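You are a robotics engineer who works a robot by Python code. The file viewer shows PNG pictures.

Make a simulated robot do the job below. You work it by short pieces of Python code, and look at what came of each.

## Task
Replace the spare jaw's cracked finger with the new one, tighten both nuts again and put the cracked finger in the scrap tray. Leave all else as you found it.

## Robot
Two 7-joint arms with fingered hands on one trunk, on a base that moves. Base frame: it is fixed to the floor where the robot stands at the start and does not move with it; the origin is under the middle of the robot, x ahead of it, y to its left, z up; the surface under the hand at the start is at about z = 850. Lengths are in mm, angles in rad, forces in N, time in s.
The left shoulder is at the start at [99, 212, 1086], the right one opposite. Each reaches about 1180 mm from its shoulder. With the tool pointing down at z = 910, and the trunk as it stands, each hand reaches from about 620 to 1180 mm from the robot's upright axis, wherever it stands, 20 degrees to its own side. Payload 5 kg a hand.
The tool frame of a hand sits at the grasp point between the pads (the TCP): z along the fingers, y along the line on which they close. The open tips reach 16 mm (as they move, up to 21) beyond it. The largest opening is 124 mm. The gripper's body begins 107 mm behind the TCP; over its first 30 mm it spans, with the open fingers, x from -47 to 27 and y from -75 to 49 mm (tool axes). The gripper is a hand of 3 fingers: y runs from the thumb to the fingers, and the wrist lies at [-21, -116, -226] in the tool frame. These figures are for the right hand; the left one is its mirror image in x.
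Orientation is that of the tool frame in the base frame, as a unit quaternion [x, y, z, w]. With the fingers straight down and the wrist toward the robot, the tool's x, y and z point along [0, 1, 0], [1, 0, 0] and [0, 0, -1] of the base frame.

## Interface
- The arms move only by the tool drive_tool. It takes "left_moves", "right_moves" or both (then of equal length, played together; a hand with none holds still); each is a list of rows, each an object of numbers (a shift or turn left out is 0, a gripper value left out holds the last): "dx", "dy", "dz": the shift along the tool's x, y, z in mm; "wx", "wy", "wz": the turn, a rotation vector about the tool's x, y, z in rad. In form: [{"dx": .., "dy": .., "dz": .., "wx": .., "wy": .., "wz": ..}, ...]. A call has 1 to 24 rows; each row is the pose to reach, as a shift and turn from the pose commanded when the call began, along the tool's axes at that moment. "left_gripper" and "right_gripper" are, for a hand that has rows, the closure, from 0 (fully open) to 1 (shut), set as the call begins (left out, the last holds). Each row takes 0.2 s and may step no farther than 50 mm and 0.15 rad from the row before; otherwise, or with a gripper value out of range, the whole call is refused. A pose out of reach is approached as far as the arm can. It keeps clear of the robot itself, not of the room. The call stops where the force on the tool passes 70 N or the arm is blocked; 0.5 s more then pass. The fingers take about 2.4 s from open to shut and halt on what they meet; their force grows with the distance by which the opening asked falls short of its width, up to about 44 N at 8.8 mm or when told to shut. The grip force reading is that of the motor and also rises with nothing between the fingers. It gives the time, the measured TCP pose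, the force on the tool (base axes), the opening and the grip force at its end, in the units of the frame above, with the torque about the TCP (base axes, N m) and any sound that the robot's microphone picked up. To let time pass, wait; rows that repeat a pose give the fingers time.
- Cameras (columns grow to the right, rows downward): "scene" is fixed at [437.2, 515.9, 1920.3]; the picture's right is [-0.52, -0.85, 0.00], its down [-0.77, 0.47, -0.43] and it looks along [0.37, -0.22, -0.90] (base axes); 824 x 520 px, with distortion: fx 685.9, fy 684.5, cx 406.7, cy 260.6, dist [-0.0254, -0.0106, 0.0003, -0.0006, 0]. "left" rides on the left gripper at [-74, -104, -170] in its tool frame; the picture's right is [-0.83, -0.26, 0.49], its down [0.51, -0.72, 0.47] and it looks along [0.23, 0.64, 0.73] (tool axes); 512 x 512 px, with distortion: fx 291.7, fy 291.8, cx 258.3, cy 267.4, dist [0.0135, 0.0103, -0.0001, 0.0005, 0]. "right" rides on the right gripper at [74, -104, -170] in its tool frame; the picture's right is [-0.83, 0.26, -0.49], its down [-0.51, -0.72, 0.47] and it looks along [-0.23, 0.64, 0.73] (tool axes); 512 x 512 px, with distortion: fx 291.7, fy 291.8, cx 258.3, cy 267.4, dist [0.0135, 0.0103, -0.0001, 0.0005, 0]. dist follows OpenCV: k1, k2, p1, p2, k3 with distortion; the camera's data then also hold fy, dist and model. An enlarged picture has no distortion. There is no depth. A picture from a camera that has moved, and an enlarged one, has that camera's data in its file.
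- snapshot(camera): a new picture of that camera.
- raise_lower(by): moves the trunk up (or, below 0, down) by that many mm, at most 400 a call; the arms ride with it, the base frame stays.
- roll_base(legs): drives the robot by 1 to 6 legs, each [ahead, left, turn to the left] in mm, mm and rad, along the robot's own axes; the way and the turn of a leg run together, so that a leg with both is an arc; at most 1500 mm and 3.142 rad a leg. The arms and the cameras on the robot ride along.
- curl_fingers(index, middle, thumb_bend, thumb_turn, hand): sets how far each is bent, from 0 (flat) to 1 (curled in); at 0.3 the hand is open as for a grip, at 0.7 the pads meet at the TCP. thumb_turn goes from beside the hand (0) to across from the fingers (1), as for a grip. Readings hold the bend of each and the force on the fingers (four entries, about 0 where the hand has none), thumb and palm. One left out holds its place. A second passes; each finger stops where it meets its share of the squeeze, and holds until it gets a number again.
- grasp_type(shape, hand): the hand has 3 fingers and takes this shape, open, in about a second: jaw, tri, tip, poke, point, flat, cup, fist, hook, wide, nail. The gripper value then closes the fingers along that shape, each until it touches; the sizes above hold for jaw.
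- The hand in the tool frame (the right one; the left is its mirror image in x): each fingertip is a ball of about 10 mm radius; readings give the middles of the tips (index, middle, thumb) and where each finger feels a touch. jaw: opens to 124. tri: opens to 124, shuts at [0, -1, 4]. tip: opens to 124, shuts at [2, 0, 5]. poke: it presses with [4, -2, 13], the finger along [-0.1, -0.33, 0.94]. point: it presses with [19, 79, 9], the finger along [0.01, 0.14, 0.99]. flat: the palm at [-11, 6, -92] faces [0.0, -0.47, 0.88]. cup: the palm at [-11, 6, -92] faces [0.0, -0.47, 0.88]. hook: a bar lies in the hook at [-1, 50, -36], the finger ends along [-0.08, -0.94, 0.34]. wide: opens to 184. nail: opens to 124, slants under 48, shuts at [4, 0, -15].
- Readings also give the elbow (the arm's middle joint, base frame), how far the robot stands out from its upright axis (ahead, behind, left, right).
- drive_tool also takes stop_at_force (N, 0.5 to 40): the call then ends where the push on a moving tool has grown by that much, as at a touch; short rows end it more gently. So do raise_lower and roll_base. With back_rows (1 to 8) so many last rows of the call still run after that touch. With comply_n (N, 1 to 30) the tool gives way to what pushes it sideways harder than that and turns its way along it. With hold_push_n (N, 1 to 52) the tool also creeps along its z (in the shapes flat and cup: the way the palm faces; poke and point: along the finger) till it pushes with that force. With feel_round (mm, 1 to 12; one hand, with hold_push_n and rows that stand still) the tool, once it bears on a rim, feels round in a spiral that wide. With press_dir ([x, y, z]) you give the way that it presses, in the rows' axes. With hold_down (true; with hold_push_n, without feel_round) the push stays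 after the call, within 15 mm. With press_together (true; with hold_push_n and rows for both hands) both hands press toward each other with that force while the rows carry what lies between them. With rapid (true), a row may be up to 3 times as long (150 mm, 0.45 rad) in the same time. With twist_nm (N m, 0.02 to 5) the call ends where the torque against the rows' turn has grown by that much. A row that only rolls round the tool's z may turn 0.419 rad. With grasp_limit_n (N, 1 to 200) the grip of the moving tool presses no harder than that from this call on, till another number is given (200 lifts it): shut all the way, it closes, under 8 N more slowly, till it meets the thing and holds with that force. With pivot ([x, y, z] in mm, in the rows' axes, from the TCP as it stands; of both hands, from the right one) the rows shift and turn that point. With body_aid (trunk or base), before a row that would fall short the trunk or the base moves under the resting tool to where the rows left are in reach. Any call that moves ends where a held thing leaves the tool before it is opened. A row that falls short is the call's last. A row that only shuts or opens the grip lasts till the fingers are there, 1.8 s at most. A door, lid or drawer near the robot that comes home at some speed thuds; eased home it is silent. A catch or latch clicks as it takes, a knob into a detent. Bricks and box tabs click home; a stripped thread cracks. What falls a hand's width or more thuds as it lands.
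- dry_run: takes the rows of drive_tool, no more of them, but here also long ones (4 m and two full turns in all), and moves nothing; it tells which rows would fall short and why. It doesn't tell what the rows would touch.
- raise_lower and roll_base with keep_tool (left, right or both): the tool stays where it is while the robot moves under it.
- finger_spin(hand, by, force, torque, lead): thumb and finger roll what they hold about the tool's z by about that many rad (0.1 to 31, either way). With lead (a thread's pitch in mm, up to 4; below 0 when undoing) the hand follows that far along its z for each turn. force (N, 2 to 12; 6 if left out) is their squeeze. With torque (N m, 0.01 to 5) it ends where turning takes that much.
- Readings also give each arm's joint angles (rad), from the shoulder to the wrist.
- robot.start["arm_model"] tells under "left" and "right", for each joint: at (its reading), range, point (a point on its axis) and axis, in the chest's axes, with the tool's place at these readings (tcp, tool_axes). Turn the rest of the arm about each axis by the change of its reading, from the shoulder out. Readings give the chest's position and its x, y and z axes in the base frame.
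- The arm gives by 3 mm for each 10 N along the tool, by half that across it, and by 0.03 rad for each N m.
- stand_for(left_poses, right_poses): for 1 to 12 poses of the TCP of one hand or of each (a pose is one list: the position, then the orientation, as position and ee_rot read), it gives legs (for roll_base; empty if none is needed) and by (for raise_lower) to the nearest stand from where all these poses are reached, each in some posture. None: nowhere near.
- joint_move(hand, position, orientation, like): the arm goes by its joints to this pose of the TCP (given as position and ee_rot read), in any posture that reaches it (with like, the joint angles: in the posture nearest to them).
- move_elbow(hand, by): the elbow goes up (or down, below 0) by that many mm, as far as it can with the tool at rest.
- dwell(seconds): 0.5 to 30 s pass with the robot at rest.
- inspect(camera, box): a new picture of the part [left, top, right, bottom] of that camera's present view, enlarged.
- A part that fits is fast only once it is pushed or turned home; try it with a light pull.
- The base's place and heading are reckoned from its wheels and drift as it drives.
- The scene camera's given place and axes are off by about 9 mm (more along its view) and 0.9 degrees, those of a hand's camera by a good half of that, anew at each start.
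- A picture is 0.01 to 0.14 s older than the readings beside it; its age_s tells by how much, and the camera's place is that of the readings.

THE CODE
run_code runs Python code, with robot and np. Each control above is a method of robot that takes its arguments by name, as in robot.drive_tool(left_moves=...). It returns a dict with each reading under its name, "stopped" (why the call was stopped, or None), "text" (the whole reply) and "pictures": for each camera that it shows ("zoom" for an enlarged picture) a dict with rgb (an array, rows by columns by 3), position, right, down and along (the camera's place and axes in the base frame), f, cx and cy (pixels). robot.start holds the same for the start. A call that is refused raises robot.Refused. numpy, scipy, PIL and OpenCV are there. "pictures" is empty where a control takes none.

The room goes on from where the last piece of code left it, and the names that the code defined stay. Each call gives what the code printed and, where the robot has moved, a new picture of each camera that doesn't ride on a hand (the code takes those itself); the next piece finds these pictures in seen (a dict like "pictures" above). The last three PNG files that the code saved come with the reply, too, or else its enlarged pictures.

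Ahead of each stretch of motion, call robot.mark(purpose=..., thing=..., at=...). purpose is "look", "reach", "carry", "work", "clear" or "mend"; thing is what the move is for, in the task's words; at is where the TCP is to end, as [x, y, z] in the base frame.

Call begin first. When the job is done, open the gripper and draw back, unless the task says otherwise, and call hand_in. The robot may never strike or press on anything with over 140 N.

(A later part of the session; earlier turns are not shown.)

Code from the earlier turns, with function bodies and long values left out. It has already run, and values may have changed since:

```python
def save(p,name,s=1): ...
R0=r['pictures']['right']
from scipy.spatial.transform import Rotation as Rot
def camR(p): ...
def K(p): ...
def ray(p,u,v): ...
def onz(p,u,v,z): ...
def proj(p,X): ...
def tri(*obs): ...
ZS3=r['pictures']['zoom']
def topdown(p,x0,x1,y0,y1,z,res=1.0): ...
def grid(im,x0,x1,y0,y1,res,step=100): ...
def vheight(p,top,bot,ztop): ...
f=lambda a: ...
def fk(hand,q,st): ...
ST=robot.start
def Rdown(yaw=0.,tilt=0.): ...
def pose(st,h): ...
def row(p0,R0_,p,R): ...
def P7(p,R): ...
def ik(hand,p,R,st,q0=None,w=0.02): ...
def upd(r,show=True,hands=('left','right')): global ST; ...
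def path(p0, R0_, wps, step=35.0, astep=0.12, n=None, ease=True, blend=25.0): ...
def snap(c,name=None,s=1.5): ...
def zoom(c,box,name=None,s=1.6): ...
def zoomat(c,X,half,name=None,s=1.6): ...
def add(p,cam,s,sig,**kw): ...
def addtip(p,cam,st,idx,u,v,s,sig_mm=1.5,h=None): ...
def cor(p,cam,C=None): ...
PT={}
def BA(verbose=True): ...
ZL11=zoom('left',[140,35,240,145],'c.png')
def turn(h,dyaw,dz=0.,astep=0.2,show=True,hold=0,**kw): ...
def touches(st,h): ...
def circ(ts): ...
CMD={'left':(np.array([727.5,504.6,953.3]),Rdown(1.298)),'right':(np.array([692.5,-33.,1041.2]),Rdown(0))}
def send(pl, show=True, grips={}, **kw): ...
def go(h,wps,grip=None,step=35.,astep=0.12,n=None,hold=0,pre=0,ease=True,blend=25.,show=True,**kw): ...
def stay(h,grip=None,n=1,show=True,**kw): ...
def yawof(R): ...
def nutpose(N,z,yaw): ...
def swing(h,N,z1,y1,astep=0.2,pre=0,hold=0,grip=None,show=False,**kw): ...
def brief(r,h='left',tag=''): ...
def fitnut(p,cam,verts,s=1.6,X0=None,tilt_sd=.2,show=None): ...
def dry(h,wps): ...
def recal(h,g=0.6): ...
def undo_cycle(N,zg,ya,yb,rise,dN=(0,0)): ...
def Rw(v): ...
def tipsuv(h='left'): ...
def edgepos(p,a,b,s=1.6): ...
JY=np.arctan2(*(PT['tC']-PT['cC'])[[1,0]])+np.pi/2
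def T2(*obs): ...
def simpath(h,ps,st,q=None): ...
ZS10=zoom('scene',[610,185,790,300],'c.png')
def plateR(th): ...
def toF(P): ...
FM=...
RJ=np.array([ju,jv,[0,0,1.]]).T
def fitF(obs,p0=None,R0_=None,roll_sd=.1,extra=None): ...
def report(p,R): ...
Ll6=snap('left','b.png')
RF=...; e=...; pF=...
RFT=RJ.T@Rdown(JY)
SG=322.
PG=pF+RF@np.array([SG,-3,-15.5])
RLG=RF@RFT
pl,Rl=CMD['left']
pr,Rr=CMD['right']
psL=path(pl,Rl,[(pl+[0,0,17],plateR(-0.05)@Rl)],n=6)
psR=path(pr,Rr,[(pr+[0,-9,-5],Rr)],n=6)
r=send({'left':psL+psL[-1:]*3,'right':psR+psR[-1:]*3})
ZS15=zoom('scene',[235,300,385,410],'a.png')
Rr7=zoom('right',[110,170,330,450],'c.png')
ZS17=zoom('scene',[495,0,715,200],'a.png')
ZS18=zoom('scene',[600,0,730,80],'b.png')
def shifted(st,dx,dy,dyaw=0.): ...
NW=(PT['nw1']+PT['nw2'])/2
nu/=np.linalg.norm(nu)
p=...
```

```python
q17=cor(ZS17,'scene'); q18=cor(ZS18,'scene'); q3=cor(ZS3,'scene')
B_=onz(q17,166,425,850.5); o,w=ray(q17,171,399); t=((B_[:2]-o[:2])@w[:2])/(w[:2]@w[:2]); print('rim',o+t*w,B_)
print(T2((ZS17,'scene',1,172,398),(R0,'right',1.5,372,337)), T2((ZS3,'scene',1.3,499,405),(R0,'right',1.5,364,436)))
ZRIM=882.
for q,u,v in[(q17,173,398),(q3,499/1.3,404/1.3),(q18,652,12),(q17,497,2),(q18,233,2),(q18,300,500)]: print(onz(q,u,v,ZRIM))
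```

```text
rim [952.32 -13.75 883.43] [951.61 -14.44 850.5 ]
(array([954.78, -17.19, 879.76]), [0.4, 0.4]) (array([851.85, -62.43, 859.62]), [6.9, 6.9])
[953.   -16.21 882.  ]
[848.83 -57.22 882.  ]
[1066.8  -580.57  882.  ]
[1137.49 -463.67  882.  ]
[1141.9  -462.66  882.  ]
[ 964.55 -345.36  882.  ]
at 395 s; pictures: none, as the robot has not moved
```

```python
pr,Rr=CMD['right']
RP=Rdown(0.55,0.6); PARK=np.array([660,-440,1060.])
psR=path(pr,Rr,[(pr+[-8,-95,0],Rr),(pr+[-30,-200,70],Rr),(PARK,RP)],step=40,blend=40)
q=simpath('right',psR,ST); print(dry('right',psR))
```

```text
[775.  70. 967.] [ 2.29  0.76 -1.83  1.86  2.4  -0.08 -0.83] 0.0 0.0 [ 463. -516. 1155.]
[772.  34. 967.] [ 2.24  0.84 -1.77  1.87  2.4  -0.15 -0.87] 0.0 0.0 [ 441. -542. 1139.]
[768.  -1. 972.] [ 2.21  0.9  -1.72  1.89  2.42 -0.21 -0.91] 0.0 0.0 [ 418. -565. 1129.]
[763. -32. 985.] [ 2.2   0.97 -1.68  1.9   2.44 -0.27 -0.93] 0.0 0.0 [ 396. -584. 1127.]
[ 756.  -62. 1005.] [ 2.21  1.02 -1.65  1.91  2.46 -0.32 -0.94] 0.0 0.0 [ 374. -601. 1131.]
[ 750.  -92. 1024.] [ 2.22  1.08 -1.62  1.92  2.48 -0.38 -0.95] 0.0 0.0 [ 352. -615. 1133.]
[ 743. -124. 1036.] [ 2.24  1.14 -1.62  1.94  2.49 -0.42 -0.94] 0.0 0.0 [ 326. -631. 1137.]
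[ 734. -158. 1040.] [ 2.29  1.21 -1.65  1.97  2.44 -0.4  -0.88] 0.0 0.0 [ 294. -646. 1142.]
[ 725. -193. 1043.] [ 2.32  1.29 -1.68  2.01  2.39 -0.39 -0.82] 0.0 0.0 [ 262. -660. 1144.]
[ 716. -227. 1045.] [ 2.36  1.36 -1.71  2.03  2.33 -0.4  -0.75] 0.0 0.0 [ 229. -671. 1143.]
[ 707. -262. 1048.] [ 2.39  1.43 -1.72  2.05  2.27 -0.41 -0.67] 0.0 0.0 [ 197. -679. 1139.]
[ 697. -297. 1050.] [ 2.4   1.49 -1.72  2.06  2.2  -0.42 -0.61] 0.0 0.0 [ 167. -685. 1134.]
[ 688. -332. 1053.] [ 2.42  1.55 -1.71  2.07  2.14 -0.45 -0.55] 0.0 0.0 [ 138. -689. 1128.]
[ 679. -367. 1055.] [ 2.42  1.61 -1.7   2.08  2.09 -0.47 -0.49] 0.0 0.0 [ 110. -690. 1121.]
[ 670. -402. 1057.] [ 2.42  1.67 -1.68  2.07  2.05 -0.5  -0.45] 0.0 0.0 [  85. -690. 1115.]
[ 663. -428. 1059.] [ 2.42  1.71 -1.67  2.07  2.02 -0.51 -0.42] 0.0 0.0 [  67. -690. 1111.]
[ 660. -440. 1060.] [ 2.42  1.72 -1.66  2.06  2.01 -0.52 -0.41] 0.0 0.0 [  59. -689. 1110.]
every row is in reach
right fingertips at the last pose, as now bent (base frame): [[688.0, -412.0, 1081.0], [701.0, -433.0, 1081.0], [629.0, -459.0, 1031.0]]
at 395 s; pictures: scene
```

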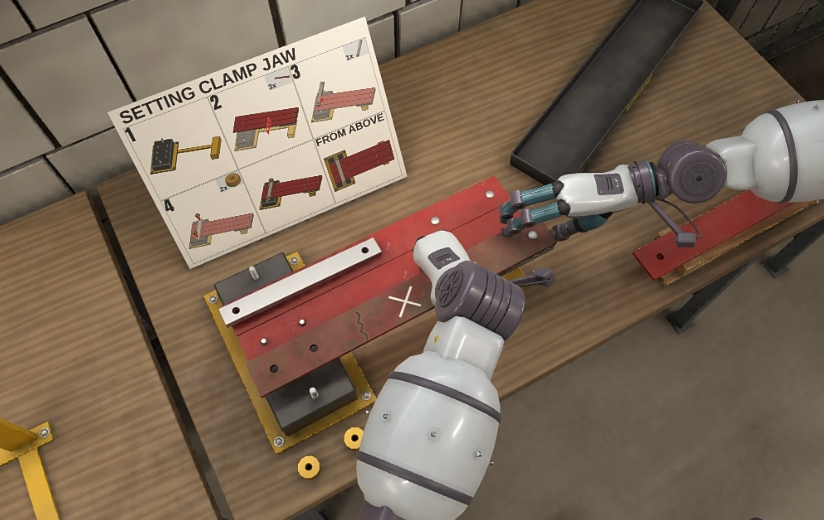

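```python
robot.mark(purpose='carry',thing='cracked finger',at=[770,0,975])
pl,Rl=CMD['left']
psL=[CMD['left']]*4+path(pl,Rl,[([772,245,978],Rdown(JY))],n=8); psL+=[psL[-1]]*(len(psR)-len(psL))
r=send({'left':psL,'right':psR})
Rr9=snap('right','a.png'); STk=ST
ok=r['left_ft_force'][2]<-17 and not r['stopped']
if ok:
    b0=np.array(ST['robot x, y, heading'])
    r=upd(robot.roll_base(legs=[[0,-250,0]])); b1=np.array(ST['robot x, y, heading']); print(b0,b1)
    def rebase(b0,b1):
        Rz=Rw([0,0,b1[2]-b0[2]])
        for h in CMD: CMD[h]=(Rz@(CMD[h][0]-[b0[0],b0[1],0])+[b1[0],b1[1],0],Rz@CMD[h][1])
    rebase(b0,b1); print(CMD['left'][0],CMD['right'][0])
    Ll7=snap('left','b.png')
```

```text
t 399.2 stopped None
  left p [771.9, 245.4, 976.7] q [0.72, 0.694, -0.003, 0.002] F [0.4, 0.2, -20.4] T [0.08, 0.06, -0.02] w 34.1 g 27.4
    tips [[-11.9, 28.0, 4.0], [13.4, 20.1, 3.2], [0.6, -26.9, 2.7]] ff [17.6, 12.4, 0.1, 0.0, 29.3, 0.0] j [2.192, 1.026, -1.393, 1.962, 1.145, -1.337, 0.925]
  right p [659.5, -441.2, 1058.6] q [0.466, 0.834, 0.257, 0.145] F [-0.5, -0.5, 0.3] T [-0.02, -0.01, -0.01] w 68.4 g 0.1
    tips [[8.1, 44.1, 5.3], [-16.1, 44.0, 5.6], [-0.3, -45.7, 3.5]] ff [0.1, 0.0, 0.0, 0.1, 0.1, 0.0] j [2.358, 1.723, -1.583, 2.065, 2.021, -0.522, -0.414]
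  > left_touch: [[-14.1, 30.8, -10.5], [12.1, 31.7, -11.6], [-0.5, -25.8, -12.2]]
  > left joints allow a turn about the tool's z of: [3.665, -2.269]
  > right joints allow a turn about the tool's z of: [0.175, -2.967]
  > stops so far: 1, the hardest at 77 N
t 402.1 stopped None
  left p [770.4, 7.2, 976.7] q [0.717, 0.697, -0.003, 0.002] F [-0.5, 0.5, -20.2] T [0.06, 0.05, -0.02] w 34.1 g 28.1
    tips [[-11.9, 28.0, 4.0], [13.4, 20.1, 3.2], [0.6, -26.9, 2.7]] ff [17.8, 12.4, 0.0, 0.1, 29.3, 0.0] j [2.192, 1.026, -1.393, 1.962, 1.145, -1.337, 0.925]
  right p [662.6, -681.7, 1059.0] q [0.463, 0.836, 0.258, 0.144] F [0.7, 0.3, -0.6] T [-0.03, 0.0, -0.01] w 68.4 g 0.0
    tips [[8.1, 44.1, 5.3], [-16.1, 44.0, 5.6], [-0.3, -45.7, 3.5]] ff [0.1, 0.1, 0.1, 0.0, 0.0, 0.0] j [2.358, 1.723, -1.583, 2.065, 2.021, -0.522, -0.414]
  > left_touch: [[-13.8, 30.9, -10.7], [12.2, 31.9, -12.3], [-0.5, -26.4, -11.8]]
  > stops so far: 1, the hardest at 77 N
[-2.2  1.4  0. ] [   4.   -244.4     0.01]
[776.23   5.39 978.  ] [ 669.71 -680.49 1060.  ]
at 402 s; pictures: scene, a.png, b.png
```

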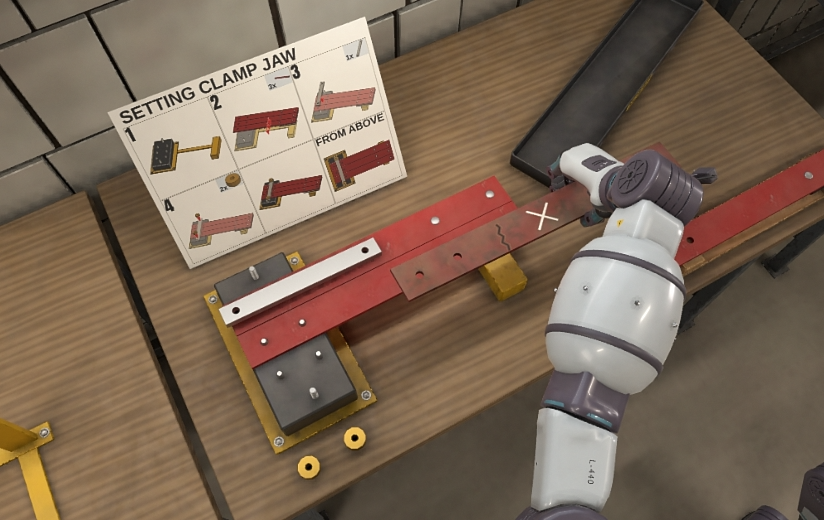

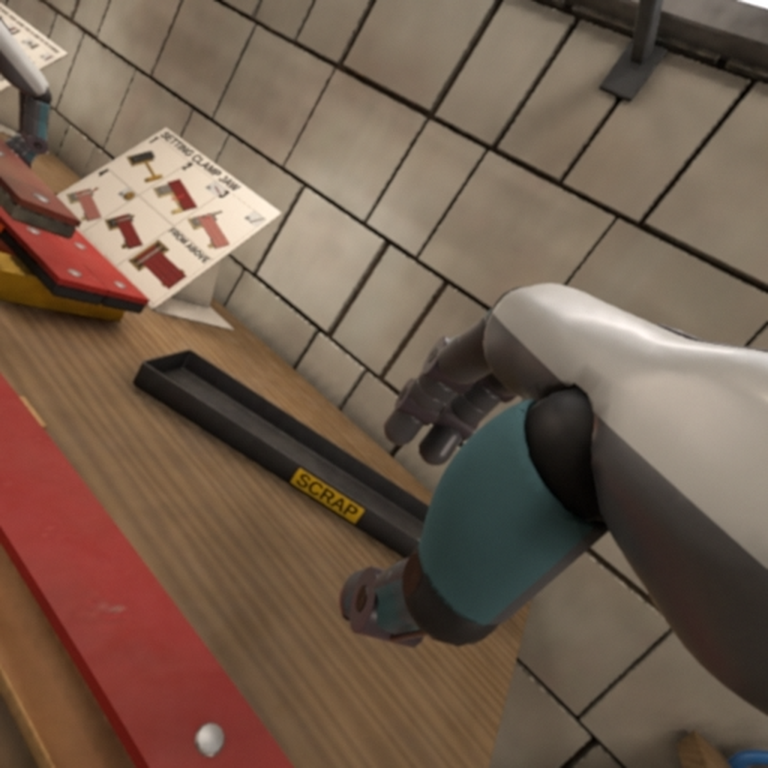

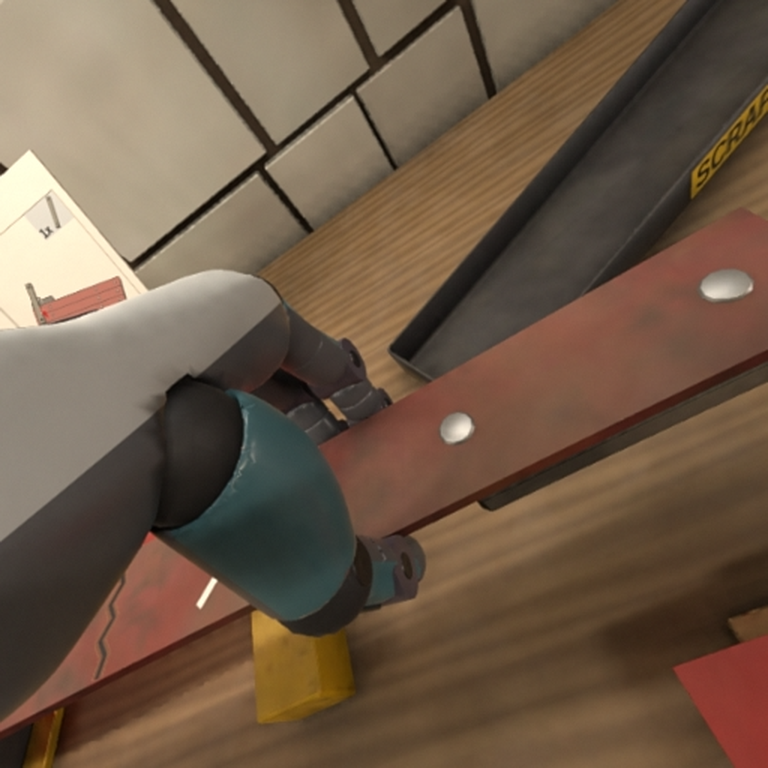

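```python
def rebase2(old,new,cmd_old):
    ys=[(Rot.from_quat(new[h+'_ee_rot'])*Rot.from_quat(old[h+'_ee_rot']).inv()).as_rotvec()[2] for h in CMD]
    d0=np.array(old['left_position'])-old['right_position']; d1=np.array(new['left_position'])-new['right_position']
    ys.append(np.arctan2(d1[1],d1[0])-np.arctan2(d0[1],d0[0])); ys.append(ys[-1]); Rz=Rw([0,0,np.mean(ys)]); print('dyaw',np.round(ys,4))
    for h in CMD: CMD[h]=(np.array(new[h+'_position'])+Rz@(cmd_old[h][0]-np.array(old[h+'_position'])),Rz@cmd_old[h][1])
rebase2(STk,ST,{'left':psL[-1],'right':psR[-1]}); print(CMD['left'][0],CMD['right'][0],STk['chest position'],ST['chest position'])
ql=cor(Ll7,'left')
print('nw1',onz(ql,674/1.5,667/1.5,896.8),PT['nw1']); print('tray',onz(ql,390/1.5,348/1.5,882)); print('support',onz(ql,259/1.5,723/1.5,850.5),onz(ql,355/1.5,695/1.5,850.5))
ZS19=zoom('scene',[380,170,600,310],'a.png'); ZS20=zoom('scene',[664,130,824,270],'b.png'); ZL35=zoom('left',[330,380,512,512],'c.png')
```

```text
dyaw [0.01 0.01 0.01 0.01]
[770.5   6.8 978. ] [ 663.09 -680.5  1060.4 ] [79.1, 0.3, 1125.6] [78.6, -245.3, 1125.5]
nw1 [679.56 -65.49 896.8 ] [677.85 -71.13 896.84]
tray [956.99  -9.24 882.  ]
support [740.27 198.55 850.5 ] [729.54 117.18 850.5 ]
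at 402 s; pictures: a.png, b.png, c.png
```

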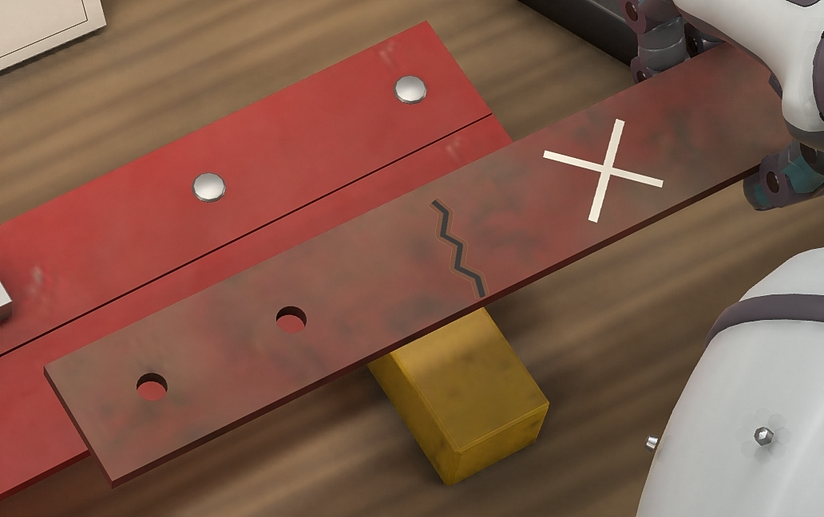

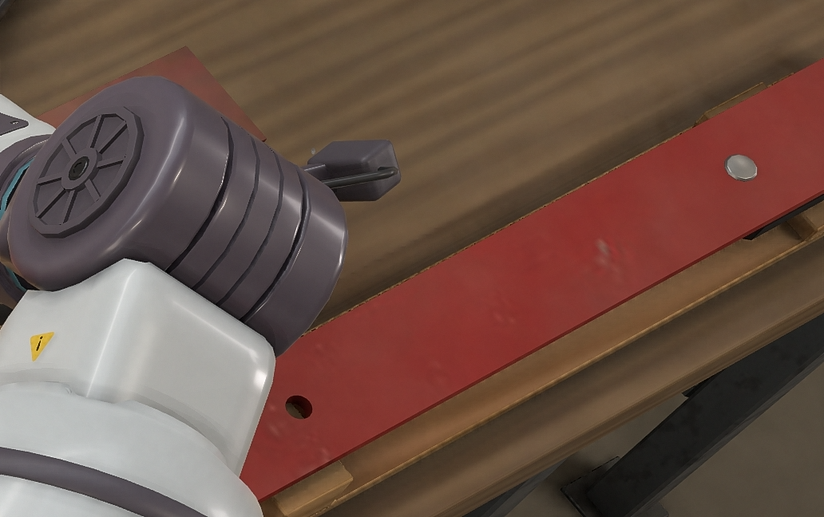

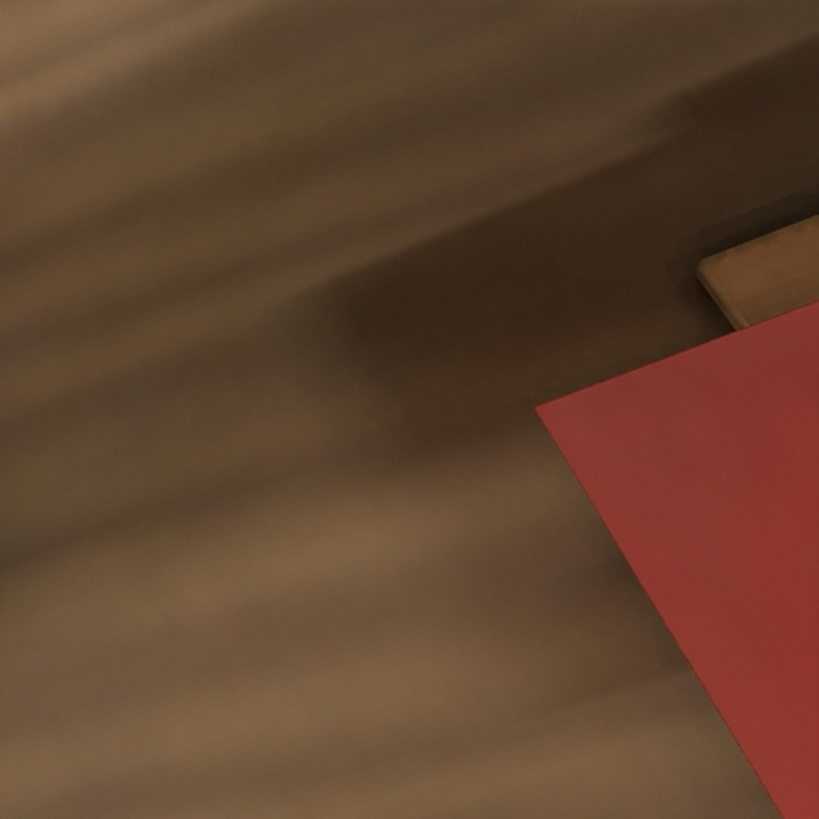

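```python
p,R=pose(ST,'left')
pF,RF,e=fitF([(Ll7,'left',1.5,dict(r1=(457,428),r2=(726,286),tf=(742,208),crk1=(100,677)))],p0=p+[8,322,19],extra=lambda pp,RR:np.array([((RR.T@(p-pp))[2]+18.8)/1.]))
print(e.round(1)); inp=R.T@(pF-p); inR=R.T@RF; print('TCP in finger',RF.T@(p-pF),'rot',Rot.from_matrix(RJ.T@RF).as_rotvec()*1000)
pS,RS,e=fitF([(ZS19,'scene',1,dict(h1=(152,387),h2=(291,319.5),rn=(111,482),rf=(44,367),cross=(606,171),crk0=(435,201),crk1=(483,296))),(ZS20,'scene',1,dict(tf=(187,46)))],p0=pF,extra=lambda pp,RR:np.array([((pp+RR@[322,0,0])[2]-(pF+RF@[322,0,0])[2])/.3]))
print(e.round(1),'drift',(pF+RF@[322,0,0])-(pS+RS@[322,0,0]),Rot.from_matrix(RF@RS.T).as_rotvec()*1000)
DR=np.array([1.0,5.6,0])
tu=np.array([0.384,-0.923,0]); tu/=np.linalg.norm(tu); tv=np.cross([0,0,1],tu); TC=np.array([1010,-298.5,0])+DR
RT_=np.array([tu,tv,[0,0,1.]]).T
def handfor(pf,Rf): Rh=Rf@inR.T; return pf-Rh@inp,Rh
def trayp(ztop): return handfor(TC-(253.5+10)*tu+[0,0,ztop],RT_)
print(trayp(935)[0])
ph,Rh=trayp(935)
wps=[(np.r_[ph[:2],978]-25*tu,Rh),(ph,Rh)]
print(dry('left',wps+[trayp(885)]))
robot.mark(purpose='carry',thing='cracked finger',at=[float(ph[0]),float(ph[1]),878])
r=go('left',wps,step=30,blend=30)
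Ll8=snap('left','a.png'); Rr10=snap('right','b.png'); ZS21=zoom('scene',[495,0,715,200],'c.png')
```

```text
[ 0.3  0.3 -0.3 -0.1  0.1  0.   0.1 -0.1 -0.4 -0.2]
TCP in finger [321.29  -3.46 -19.22] rot [-57.28  22.93  -0.25]
[ 0.   0.   0.   0.2  0.9 -0.4  0.2 -0.6 -0.1  0.2 -0.9  0.8 -0.3  0.1  0.1 -0.2  0.1 -0.1] drift [ 1.69  6.04 -0.02] [-2.68 33.07  3.91]
[1030.   -347.59  915.78]
every row is in reach
left fingertips at the last pose, as now bent (base frame): [[1061.0, -349.0, 863.0], [1044.0, -329.0, 864.0], [1006.0, -360.0, 862.0]]
t 407.0 stopped None
  left p [1030.6, -349.7, 916.3] q [0.55, 0.835, 0.011, 0.031] F [-0.6, -0.1, -20.0] T [0.04, 0.07, 0.01] w 34.0 g 28.1
    tips [[-11.9, 28.0, 4.0], [13.4, 20.1, 3.2], [0.6, -26.9, 2.7]] ff [17.2, 11.2, 0.0, 0.0, 28.6, 0.0] j [2.164, -0.021, -1.484, 0.803, 0.85, -1.361, 1.285]
  > left_touch: [[-14.3, 30.2, -11.7], [12.0, 32.2, -12.8], [-1.3, -26.4, -13.0]]
  > left joints allow a turn about the tool's z of: [1.571, -0.349]
  > stops so far: 1, the hardest at 77 N
at 407 s; pictures: scene, a.png, b.png, c.png
```

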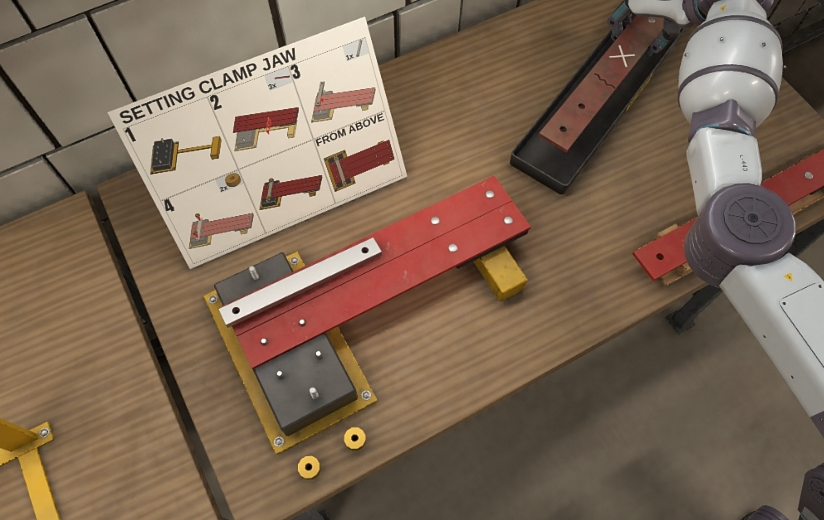

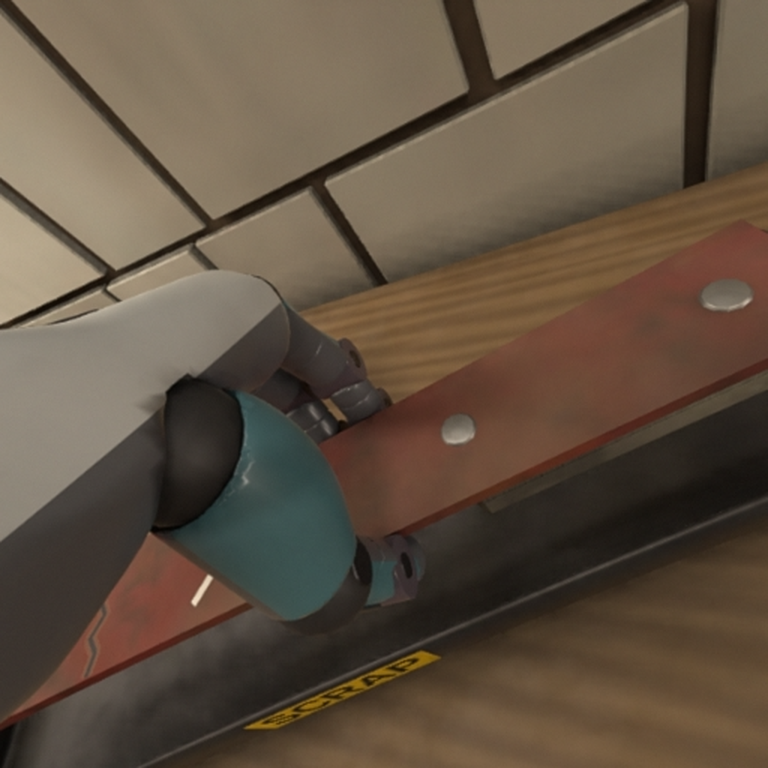

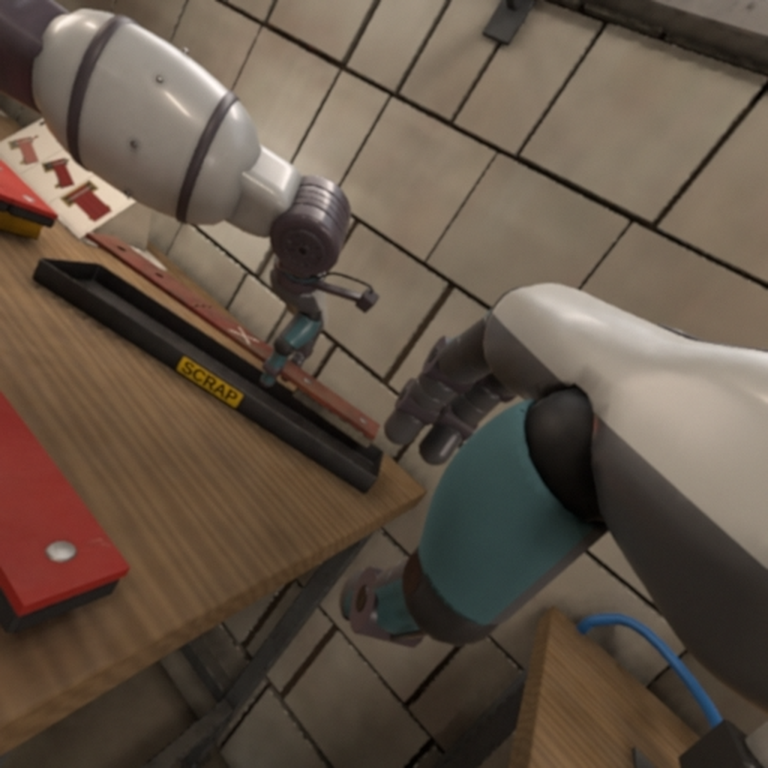

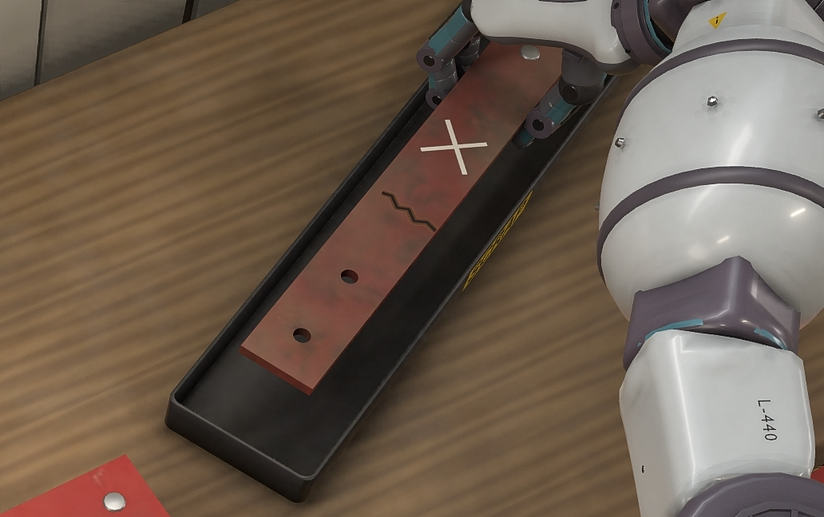

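```python
DRIFT=dict(piv=np.array([770.,0,0]),t=np.array([1.5,5.9,0]),yaw=0.0035)
def W2B(p,R=None,D=None):
    D=D or DRIFT; Rz=Rw([0,0,D['yaw']]); q=Rz@(np.array(p,float)-D['piv'])+D['piv']+D['t']; return q if R is None else (q,Rz@R)
def B2W(p,R=None,D=None):
    D=D or DRIFT; Rz=Rw([0,0,-D['yaw']]); q=Rz@(np.array(p,float)-D['t']-D['piv'])+D['piv']; return q if R is None else (q,Rz@R)
def tow(p,D=None):
    q=dict(p); q['position'],R=B2W(p['position'],camR(p),D); q['right'],q['down'],q['along']=R.T; return q
p,R=B2W(*pose(ST,'left'))
pF,RF,e=fitF([(tow(Ll8),'left',1.5,dict(r1=(458,429),r2=(726,295),tf=(743,220),crk1=(89,677))),(ZS21,'scene',1,dict(h1=(302,335),h2=(349.5,276),rn=(314,386),rf=(243,346),cross=(456,147),crk0=(383,193),crk1=(435,230),r1=(531,52)))],p0=p+R@inp,R0_=R@inR)
print(e.round(1),'TCP in finger',RF.T@(p-pF))
c1=onz(cor(ZS21,'scene'),311,480,882); c2=onz(cor(ZS21,'scene'),171,398,882); c3=np.array([1066.8,-580.6,882]); tu=(c3-c1)/np.linalg.norm(c3-c1); tv=np.cross([0,0,1],tu); print(c1,c2,tu,np.linalg.norm(c3-c1),(c2-c1)@tv)
for k in('rn','rf','tn','tf'): X=pF+RF@FM[k]; print(k,round((X-c1)@tu,1),round((X-c1)@tv,1),round(X[2],1))
print('TCP',(p-c1)@tu,(p-c1)@tv)
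qq=cor(tow(Ll8),'left')
for u,v in[(150,765),(767,503),(450,625)]: print('near rim',(onz(qq,u/1.5,v/1.5,882)-c1)@tv)
```

```text
[ 1.3 -0.2  0.9 -0.2  0.4 -0.8 -1.4 -0.8  0.8 -0.1  0.4  0.2  0.4  1.4 -0.8 -0.9 -0.4  0.6 -0.9  0.3  0.4  0.2 -1.8  1.2  0.1] TCP in finger [323.78  -1.89 -20.17]
[846.65 -60.25 882.  ] [953.74 -14.98 882.  ] [ 0.39 -0.92  0.  ] 565.0037462539808 116.2623150659488
rn 20.5 25.5 948.0
rf 20.8 83.4 949.3
tn 526.9 23.1 929.0
tf 527.2 80.9 930.3
TCP 343.4442717391718 51.44824018555411
near rim -1.5998980427032827
near rim -3.392777497037082
near rim 0.5839722610649513
at 407 s; pictures: none, as the robot has not moved
```

```python
inp=R.T@(pF-p); inR=R.T@RF
RT_=np.array([tu,tv,[0,0,1.]]).T@Rw([0,-0.115,0])
def trayp2(ztop):
    g=c1+(322+27)*tu+57.5*tv; g[2]=ztop
    return W2B(*handfor(g-RT_@[322,0,0],RT_))
a=trayp2(915); b=trayp2(897); print(a[0],b[0])
print(dry('left',[a,b]))
r=go('left',[a],step=8,astep=0.03,show=False); brief(r)
r=go('left',[trayp2(900)],step=4,stop_at_force=5)
Ll9=snap('left','a.png'); Rr11=zoom('right',[10,130,270,340],'b.png'); ZS22=zoom('scene',[495,0,715,200],'c.png')
```

```text
[1038.21 -356.93  895.17] [1038.21 -356.93  877.17]
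every row is in reach
left fingertips at the last pose, as now bent (base frame): [[1069.0, -358.0, 876.0], [1052.0, -339.0, 873.0], [1014.0, -370.0, 874.0]]
 t 408.9 stop None p [1038.1 -357.1  894.8] yaw 0.42 F [0.3, 0.8, -19.1] T [-0.02, 0.06, 0.0] w 34.0 g 28.3 ctr (array([1041.57, -355.29]), array([0.25, 3.9 ])) j6 -1.255 []
t 410.6 stopped None
  left p [1038.7, -358.2, 880.0] q [0.543, 0.834, -0.044, 0.09] F [0.2, -0.5, -19.6] T [-0.02, 0.05, 0.0] w 34.0 g 28.1
    tips [[-11.9, 28.0, 4.0], [13.4, 20.1, 3.2], [0.6, -26.9, 2.7]] ff [17.0, 11.9, 0.1, 0.0, 28.6, 0.1] j [2.096, 0.035, -1.45, 0.866, 0.833, -1.241, 1.393]
  > left_touch: [[-14.2, 31.6, -10.6], [12.7, 32.2, -12.9], [-0.3, -26.1, -12.5]]
  > left joints allow a turn about the tool's z of: [1.571, -0.524]
  > stops so far: 1, the hardest at 77 N
at 411 s; pictures: scene, a.png, b.png, c.png
```

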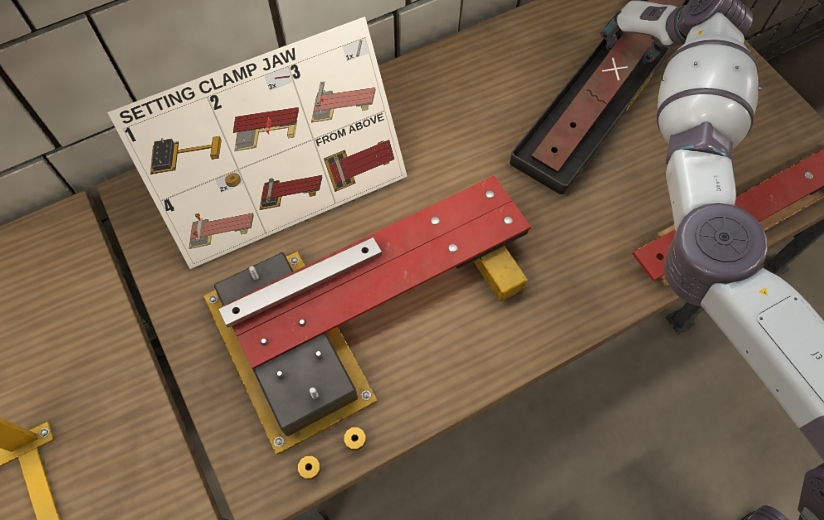

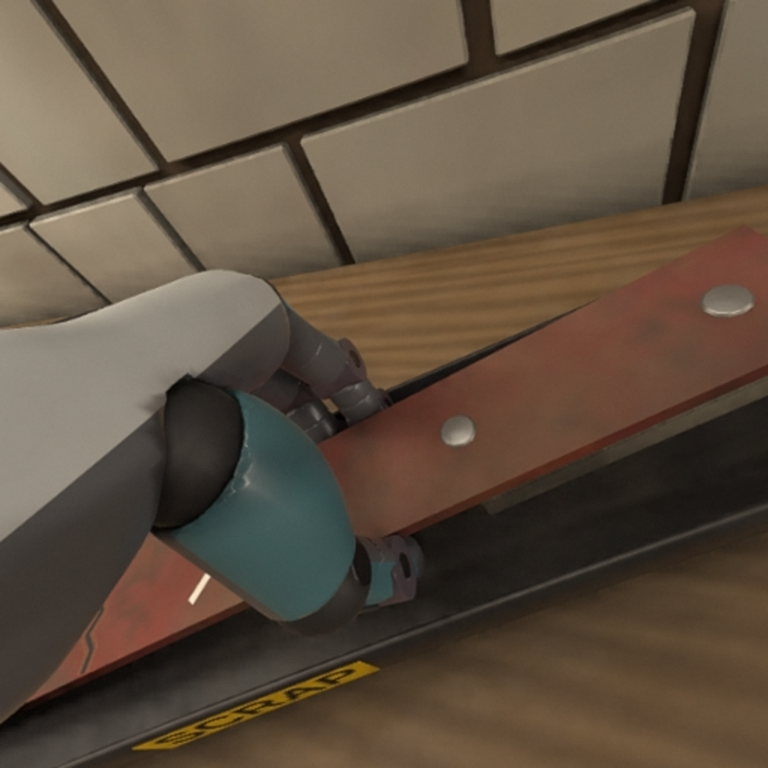

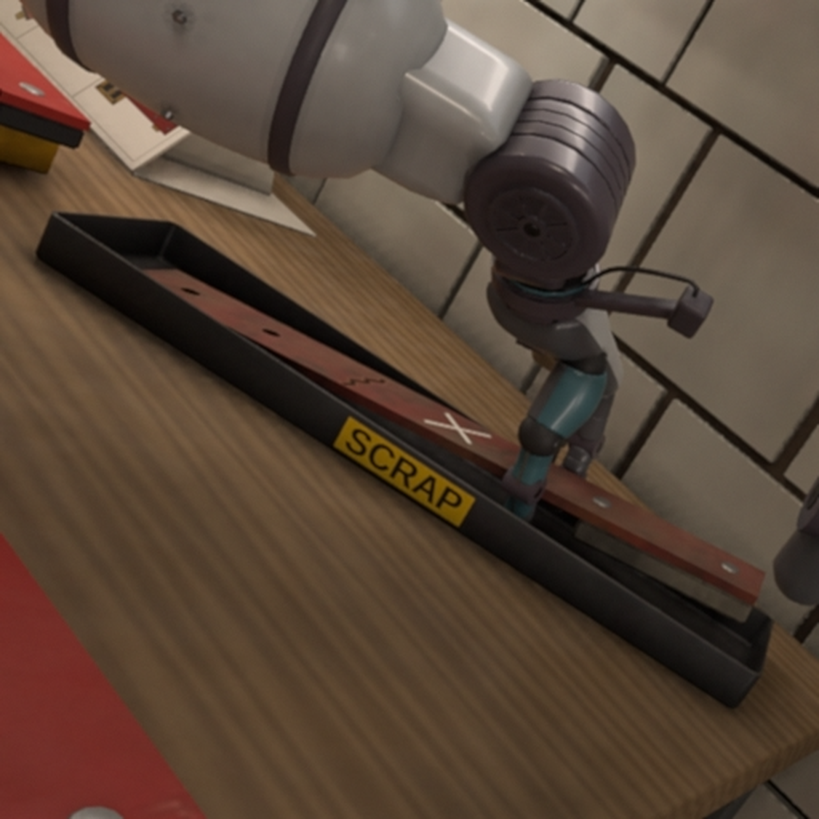

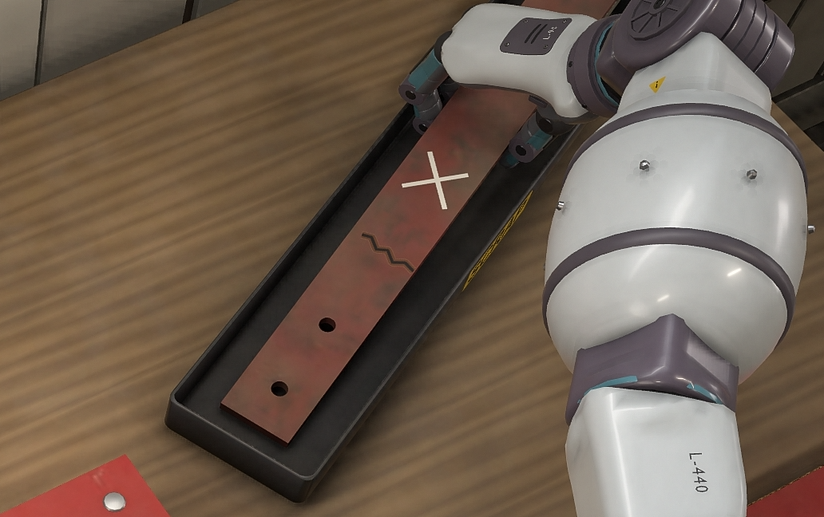

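```python
r=go('left',[trayp2(895)],step=3,stop_at_force=4,show=False); brief(r)
robot.mark(purpose='clear',thing='cracked finger',at=[1038,-357,950])
r=stay('left',grip=0.48,n=4)
Ll9=snap('left','a.png'); ZS22=zoom('scene',[495,0,715,200],'c.png')
```

```text
t 411.3 stop None p [1039.7 -357.2  874.2] yaw 0.42 F [1.0, 0.4, -19.9] T [0.02, 0.07, 0.06] w 34.0 g 28.0 ctr (array([1043.23, -354.78]), array([0.79, 4.21])) j6 -1.236 []
t 414.4 stopped None
  left p [1036.2, -358.8, 880.6] q [0.541, 0.835, -0.041, 0.092] F [-1.2, -1.3, 2.3] T [0.06, -0.12, 0.1] w 56.8 g 4.5
    tips [[-12.0, 40.3, 5.5], [12.5, 33.6, 6.0], [-0.8, -39.4, 3.8]] ff [0.0, 18.1, 0.0, 0.0, 3.3, 0.0] j [2.093, 0.028, -1.449, 0.859, 0.822, -1.239, 1.398]
  > left_touch: [-, [13.7, 60.2, -4.8], [-0.8, -54.5, -5.6]]
  > left joints allow a turn about the tool's z of: [1.571, -0.524]
  > stops so far: 1, the hardest at 77 N
at 414 s; pictures: scene, a.png, c.png
```

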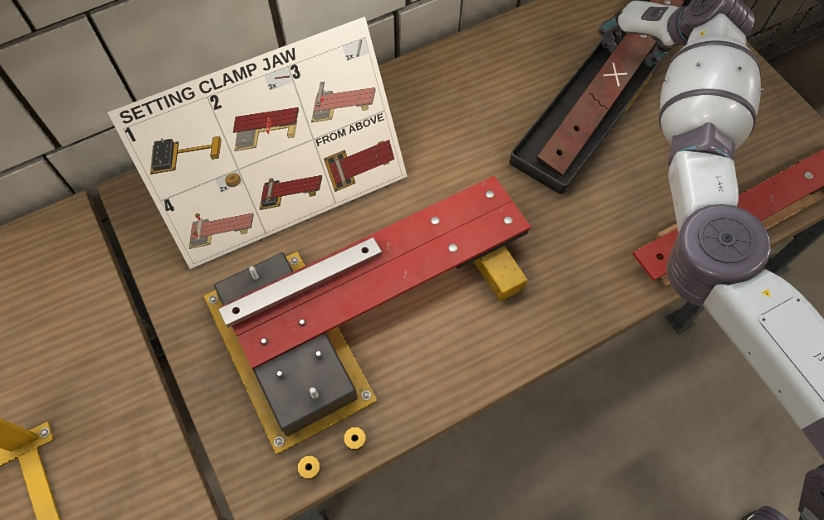

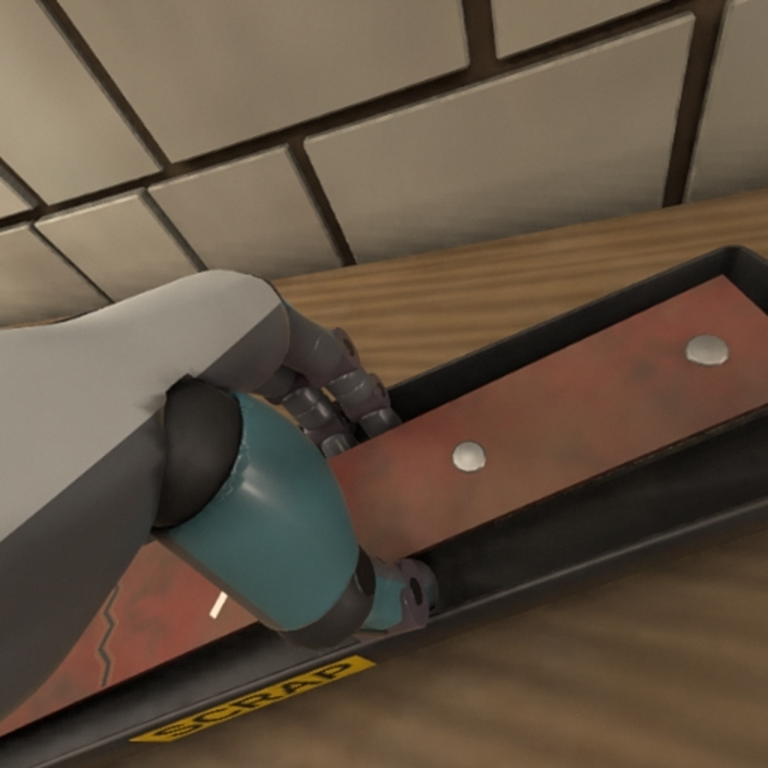

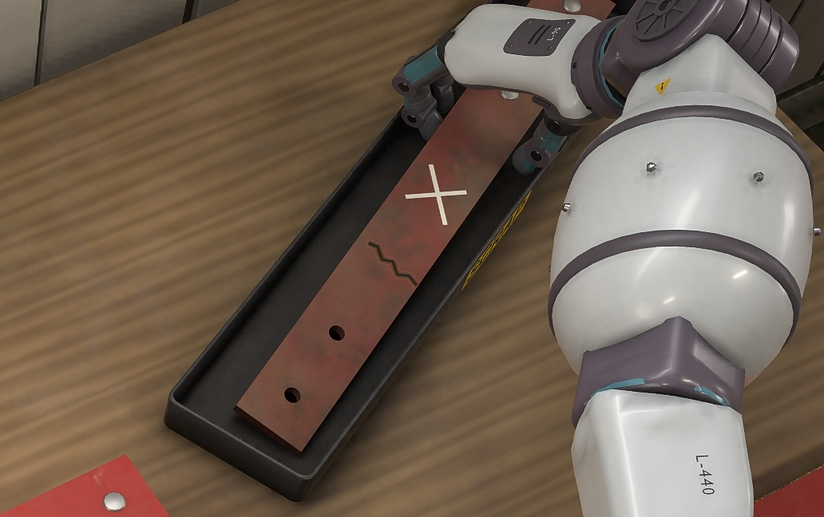

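```python
p,R=CMD['left']
r=go('left',[(p+[0,0,30],R)],step=5,stop_at_force=15)
Ll9=snap('left','a.png'); ZS22=zoom('scene',[495,0,715,200],'c.png'); Rr11=zoom('right',[10,130,270,340],'b.png')
```

```text
t 416.0 stopped stopped in row 6 (left hand): the held thing left the tool; the commanded pose is now the measured one
  left p [1036.6, -356.8, 893.1] q [0.542, 0.835, -0.044, 0.089] F [-0.3, 0.4, 0.0] T [-0.01, 0.0, 0.01] w 63.6 g 0.1
    tips [[-12.0, 41.8, 4.6], [12.0, 42.7, 5.0], [0.6, -43.0, 3.7]] ff [0.1, 0.0, 0.1, 0.1, 0.1, 0.0] j [2.124, 0.035, -1.463, 0.864, 0.86, -1.248, 1.388]
  > left joints allow a turn about the tool's z of: [1.571, -0.524]
  > stops so far: 1, the hardest at 77 N
  > stopped in row 6 (left hand): the held thing left the tool; the commanded pose is now the measured one
at 416 s; pictures: scene, a.png, c.png, b.png
```

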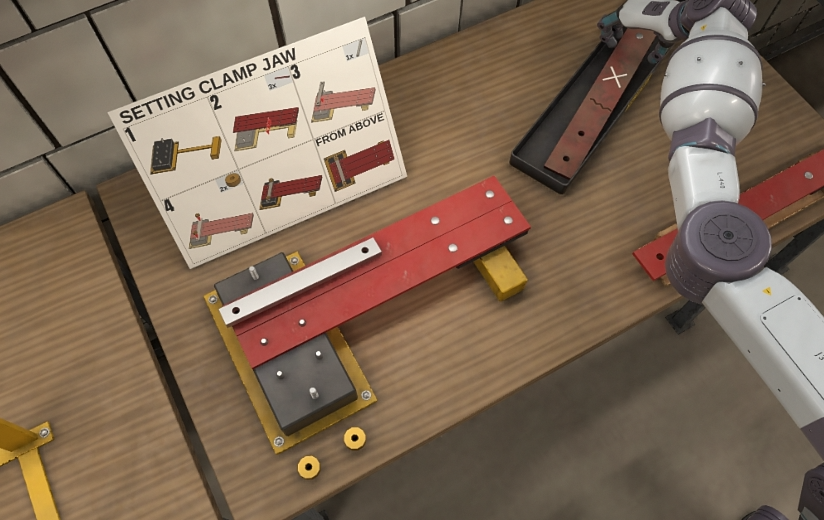

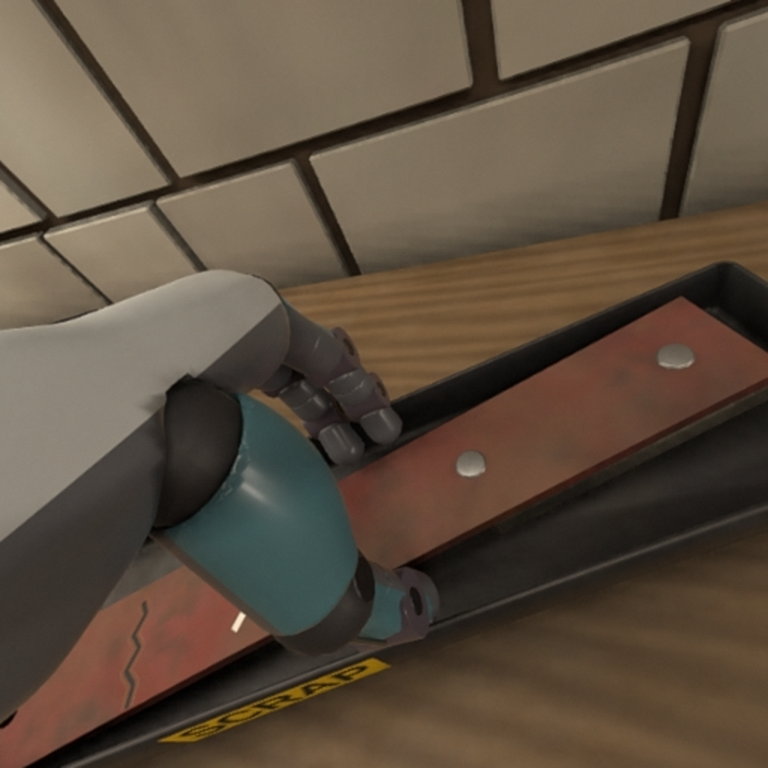

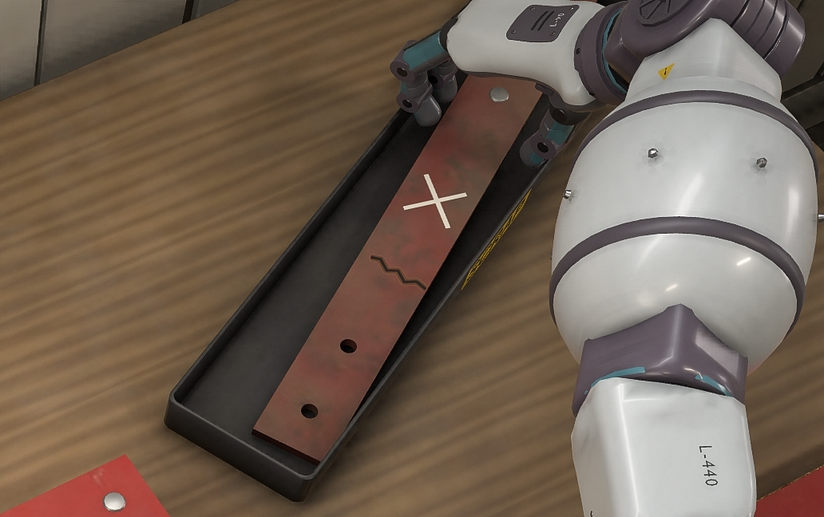

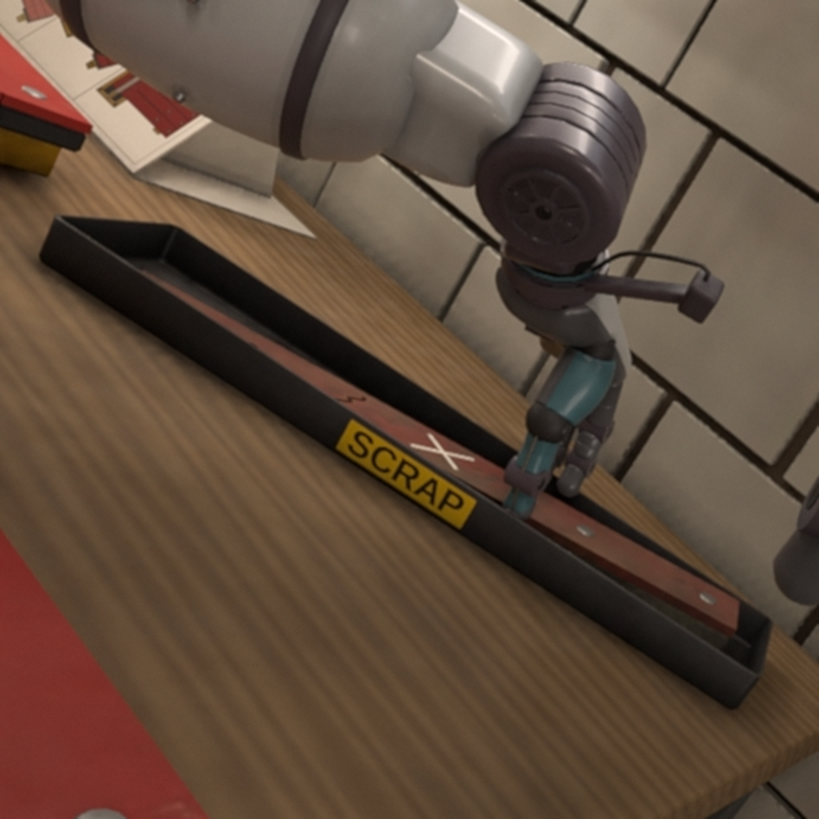

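```python
pN,RN,e=fitF([(ZS10,'scene',1,dict(h1=(228.5,322),h2=(365,248),rf=(110,300),rn=(205,424))),(ZS20,'scene',1,dict(r1=(741,167),h2=(299,407))),(ZL11,'left',1.6,dict(h1=(476,507),h2=(433,444),r1=(297,249),r2=(258,193),tf=(200,229),tn=(302,135))),(Rr9,'right',1.5,dict(r1=(209,739)))],p0=NW,roll_sd=.01)
print(e.round(1),pN,Rot.from_matrix(RJ.T@RN).as_rotvec()*1000,pN+RN@[324.5,0,0])
NY=np.arctan2(RN[1,0],RN[0,0])+np.pi/2; RN0=Rw([0,0,NY-JY])@RJ
GN=pN+RN@[324.5,-3,0]
robot.mark(purpose='reach',thing='new finger',at=[float(GN[0]),float(GN[1]+6),880])
p,R=CMD['left']
a=W2B([GN[0],GN[1],975],Rdown(NY)); b=W2B([GN[0],GN[1],935],Rdown(NY))
wps=[(p+[-5,0,80],R),a,b]
print(dry('left',wps+[W2B([GN[0],GN[1],878],Rdown(NY))]))
r=go('left',wps,step=35,blend=40,grip=0.36)
Ll10=snap('left','a.png'); Rr12=snap('right','b.png'); STl=ST
```

```text
[-0.2  0.3 -0.4  0.5 -0.2  0.2 -0.3 -0.2 -0.6  1.4 -0.4  0.6 -0.9 -0.7 -1.  -0.3 -0.4  0.4 -0.3  0.6 -0.7 -0.8 -1.6 -0.1 -1.   2.2  0. ] [648.7  -69.21 897.68] [0.68 2.3  1.52] [ 637.35 -393.51  896.94]
every row is in reach
left fingertips at the last pose, as now bent (base frame): [[681.0, -402.0, 871.0], [682.0, -378.0, 871.0], [597.0, -387.0, 871.0]]
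t 420.4 stopped None
  left p [640.2, -387.1, 931.9] q [0.718, 0.696, -0.002, 0.001] F [-0.2, 0.6, 0.0] T [0.04, -0.01, 0.01] w 79.4 g 0.0
    tips [[-12.4, 49.4, 4.5], [11.8, 49.3, 5.2], [-0.7, -50.4, 4.3]] ff [0.1, 0.1, 0.1, 0.1, 0.0, 0.1] j [2.189, 0.302, -1.482, 2.037, 0.974, -1.709, 1.627]
  > left joints allow a turn about the tool's z of: [4.363, -2.094]
  > stops so far: 1, the hardest at 77 N
at 420 s; pictures: scene, a.png, b.png
```

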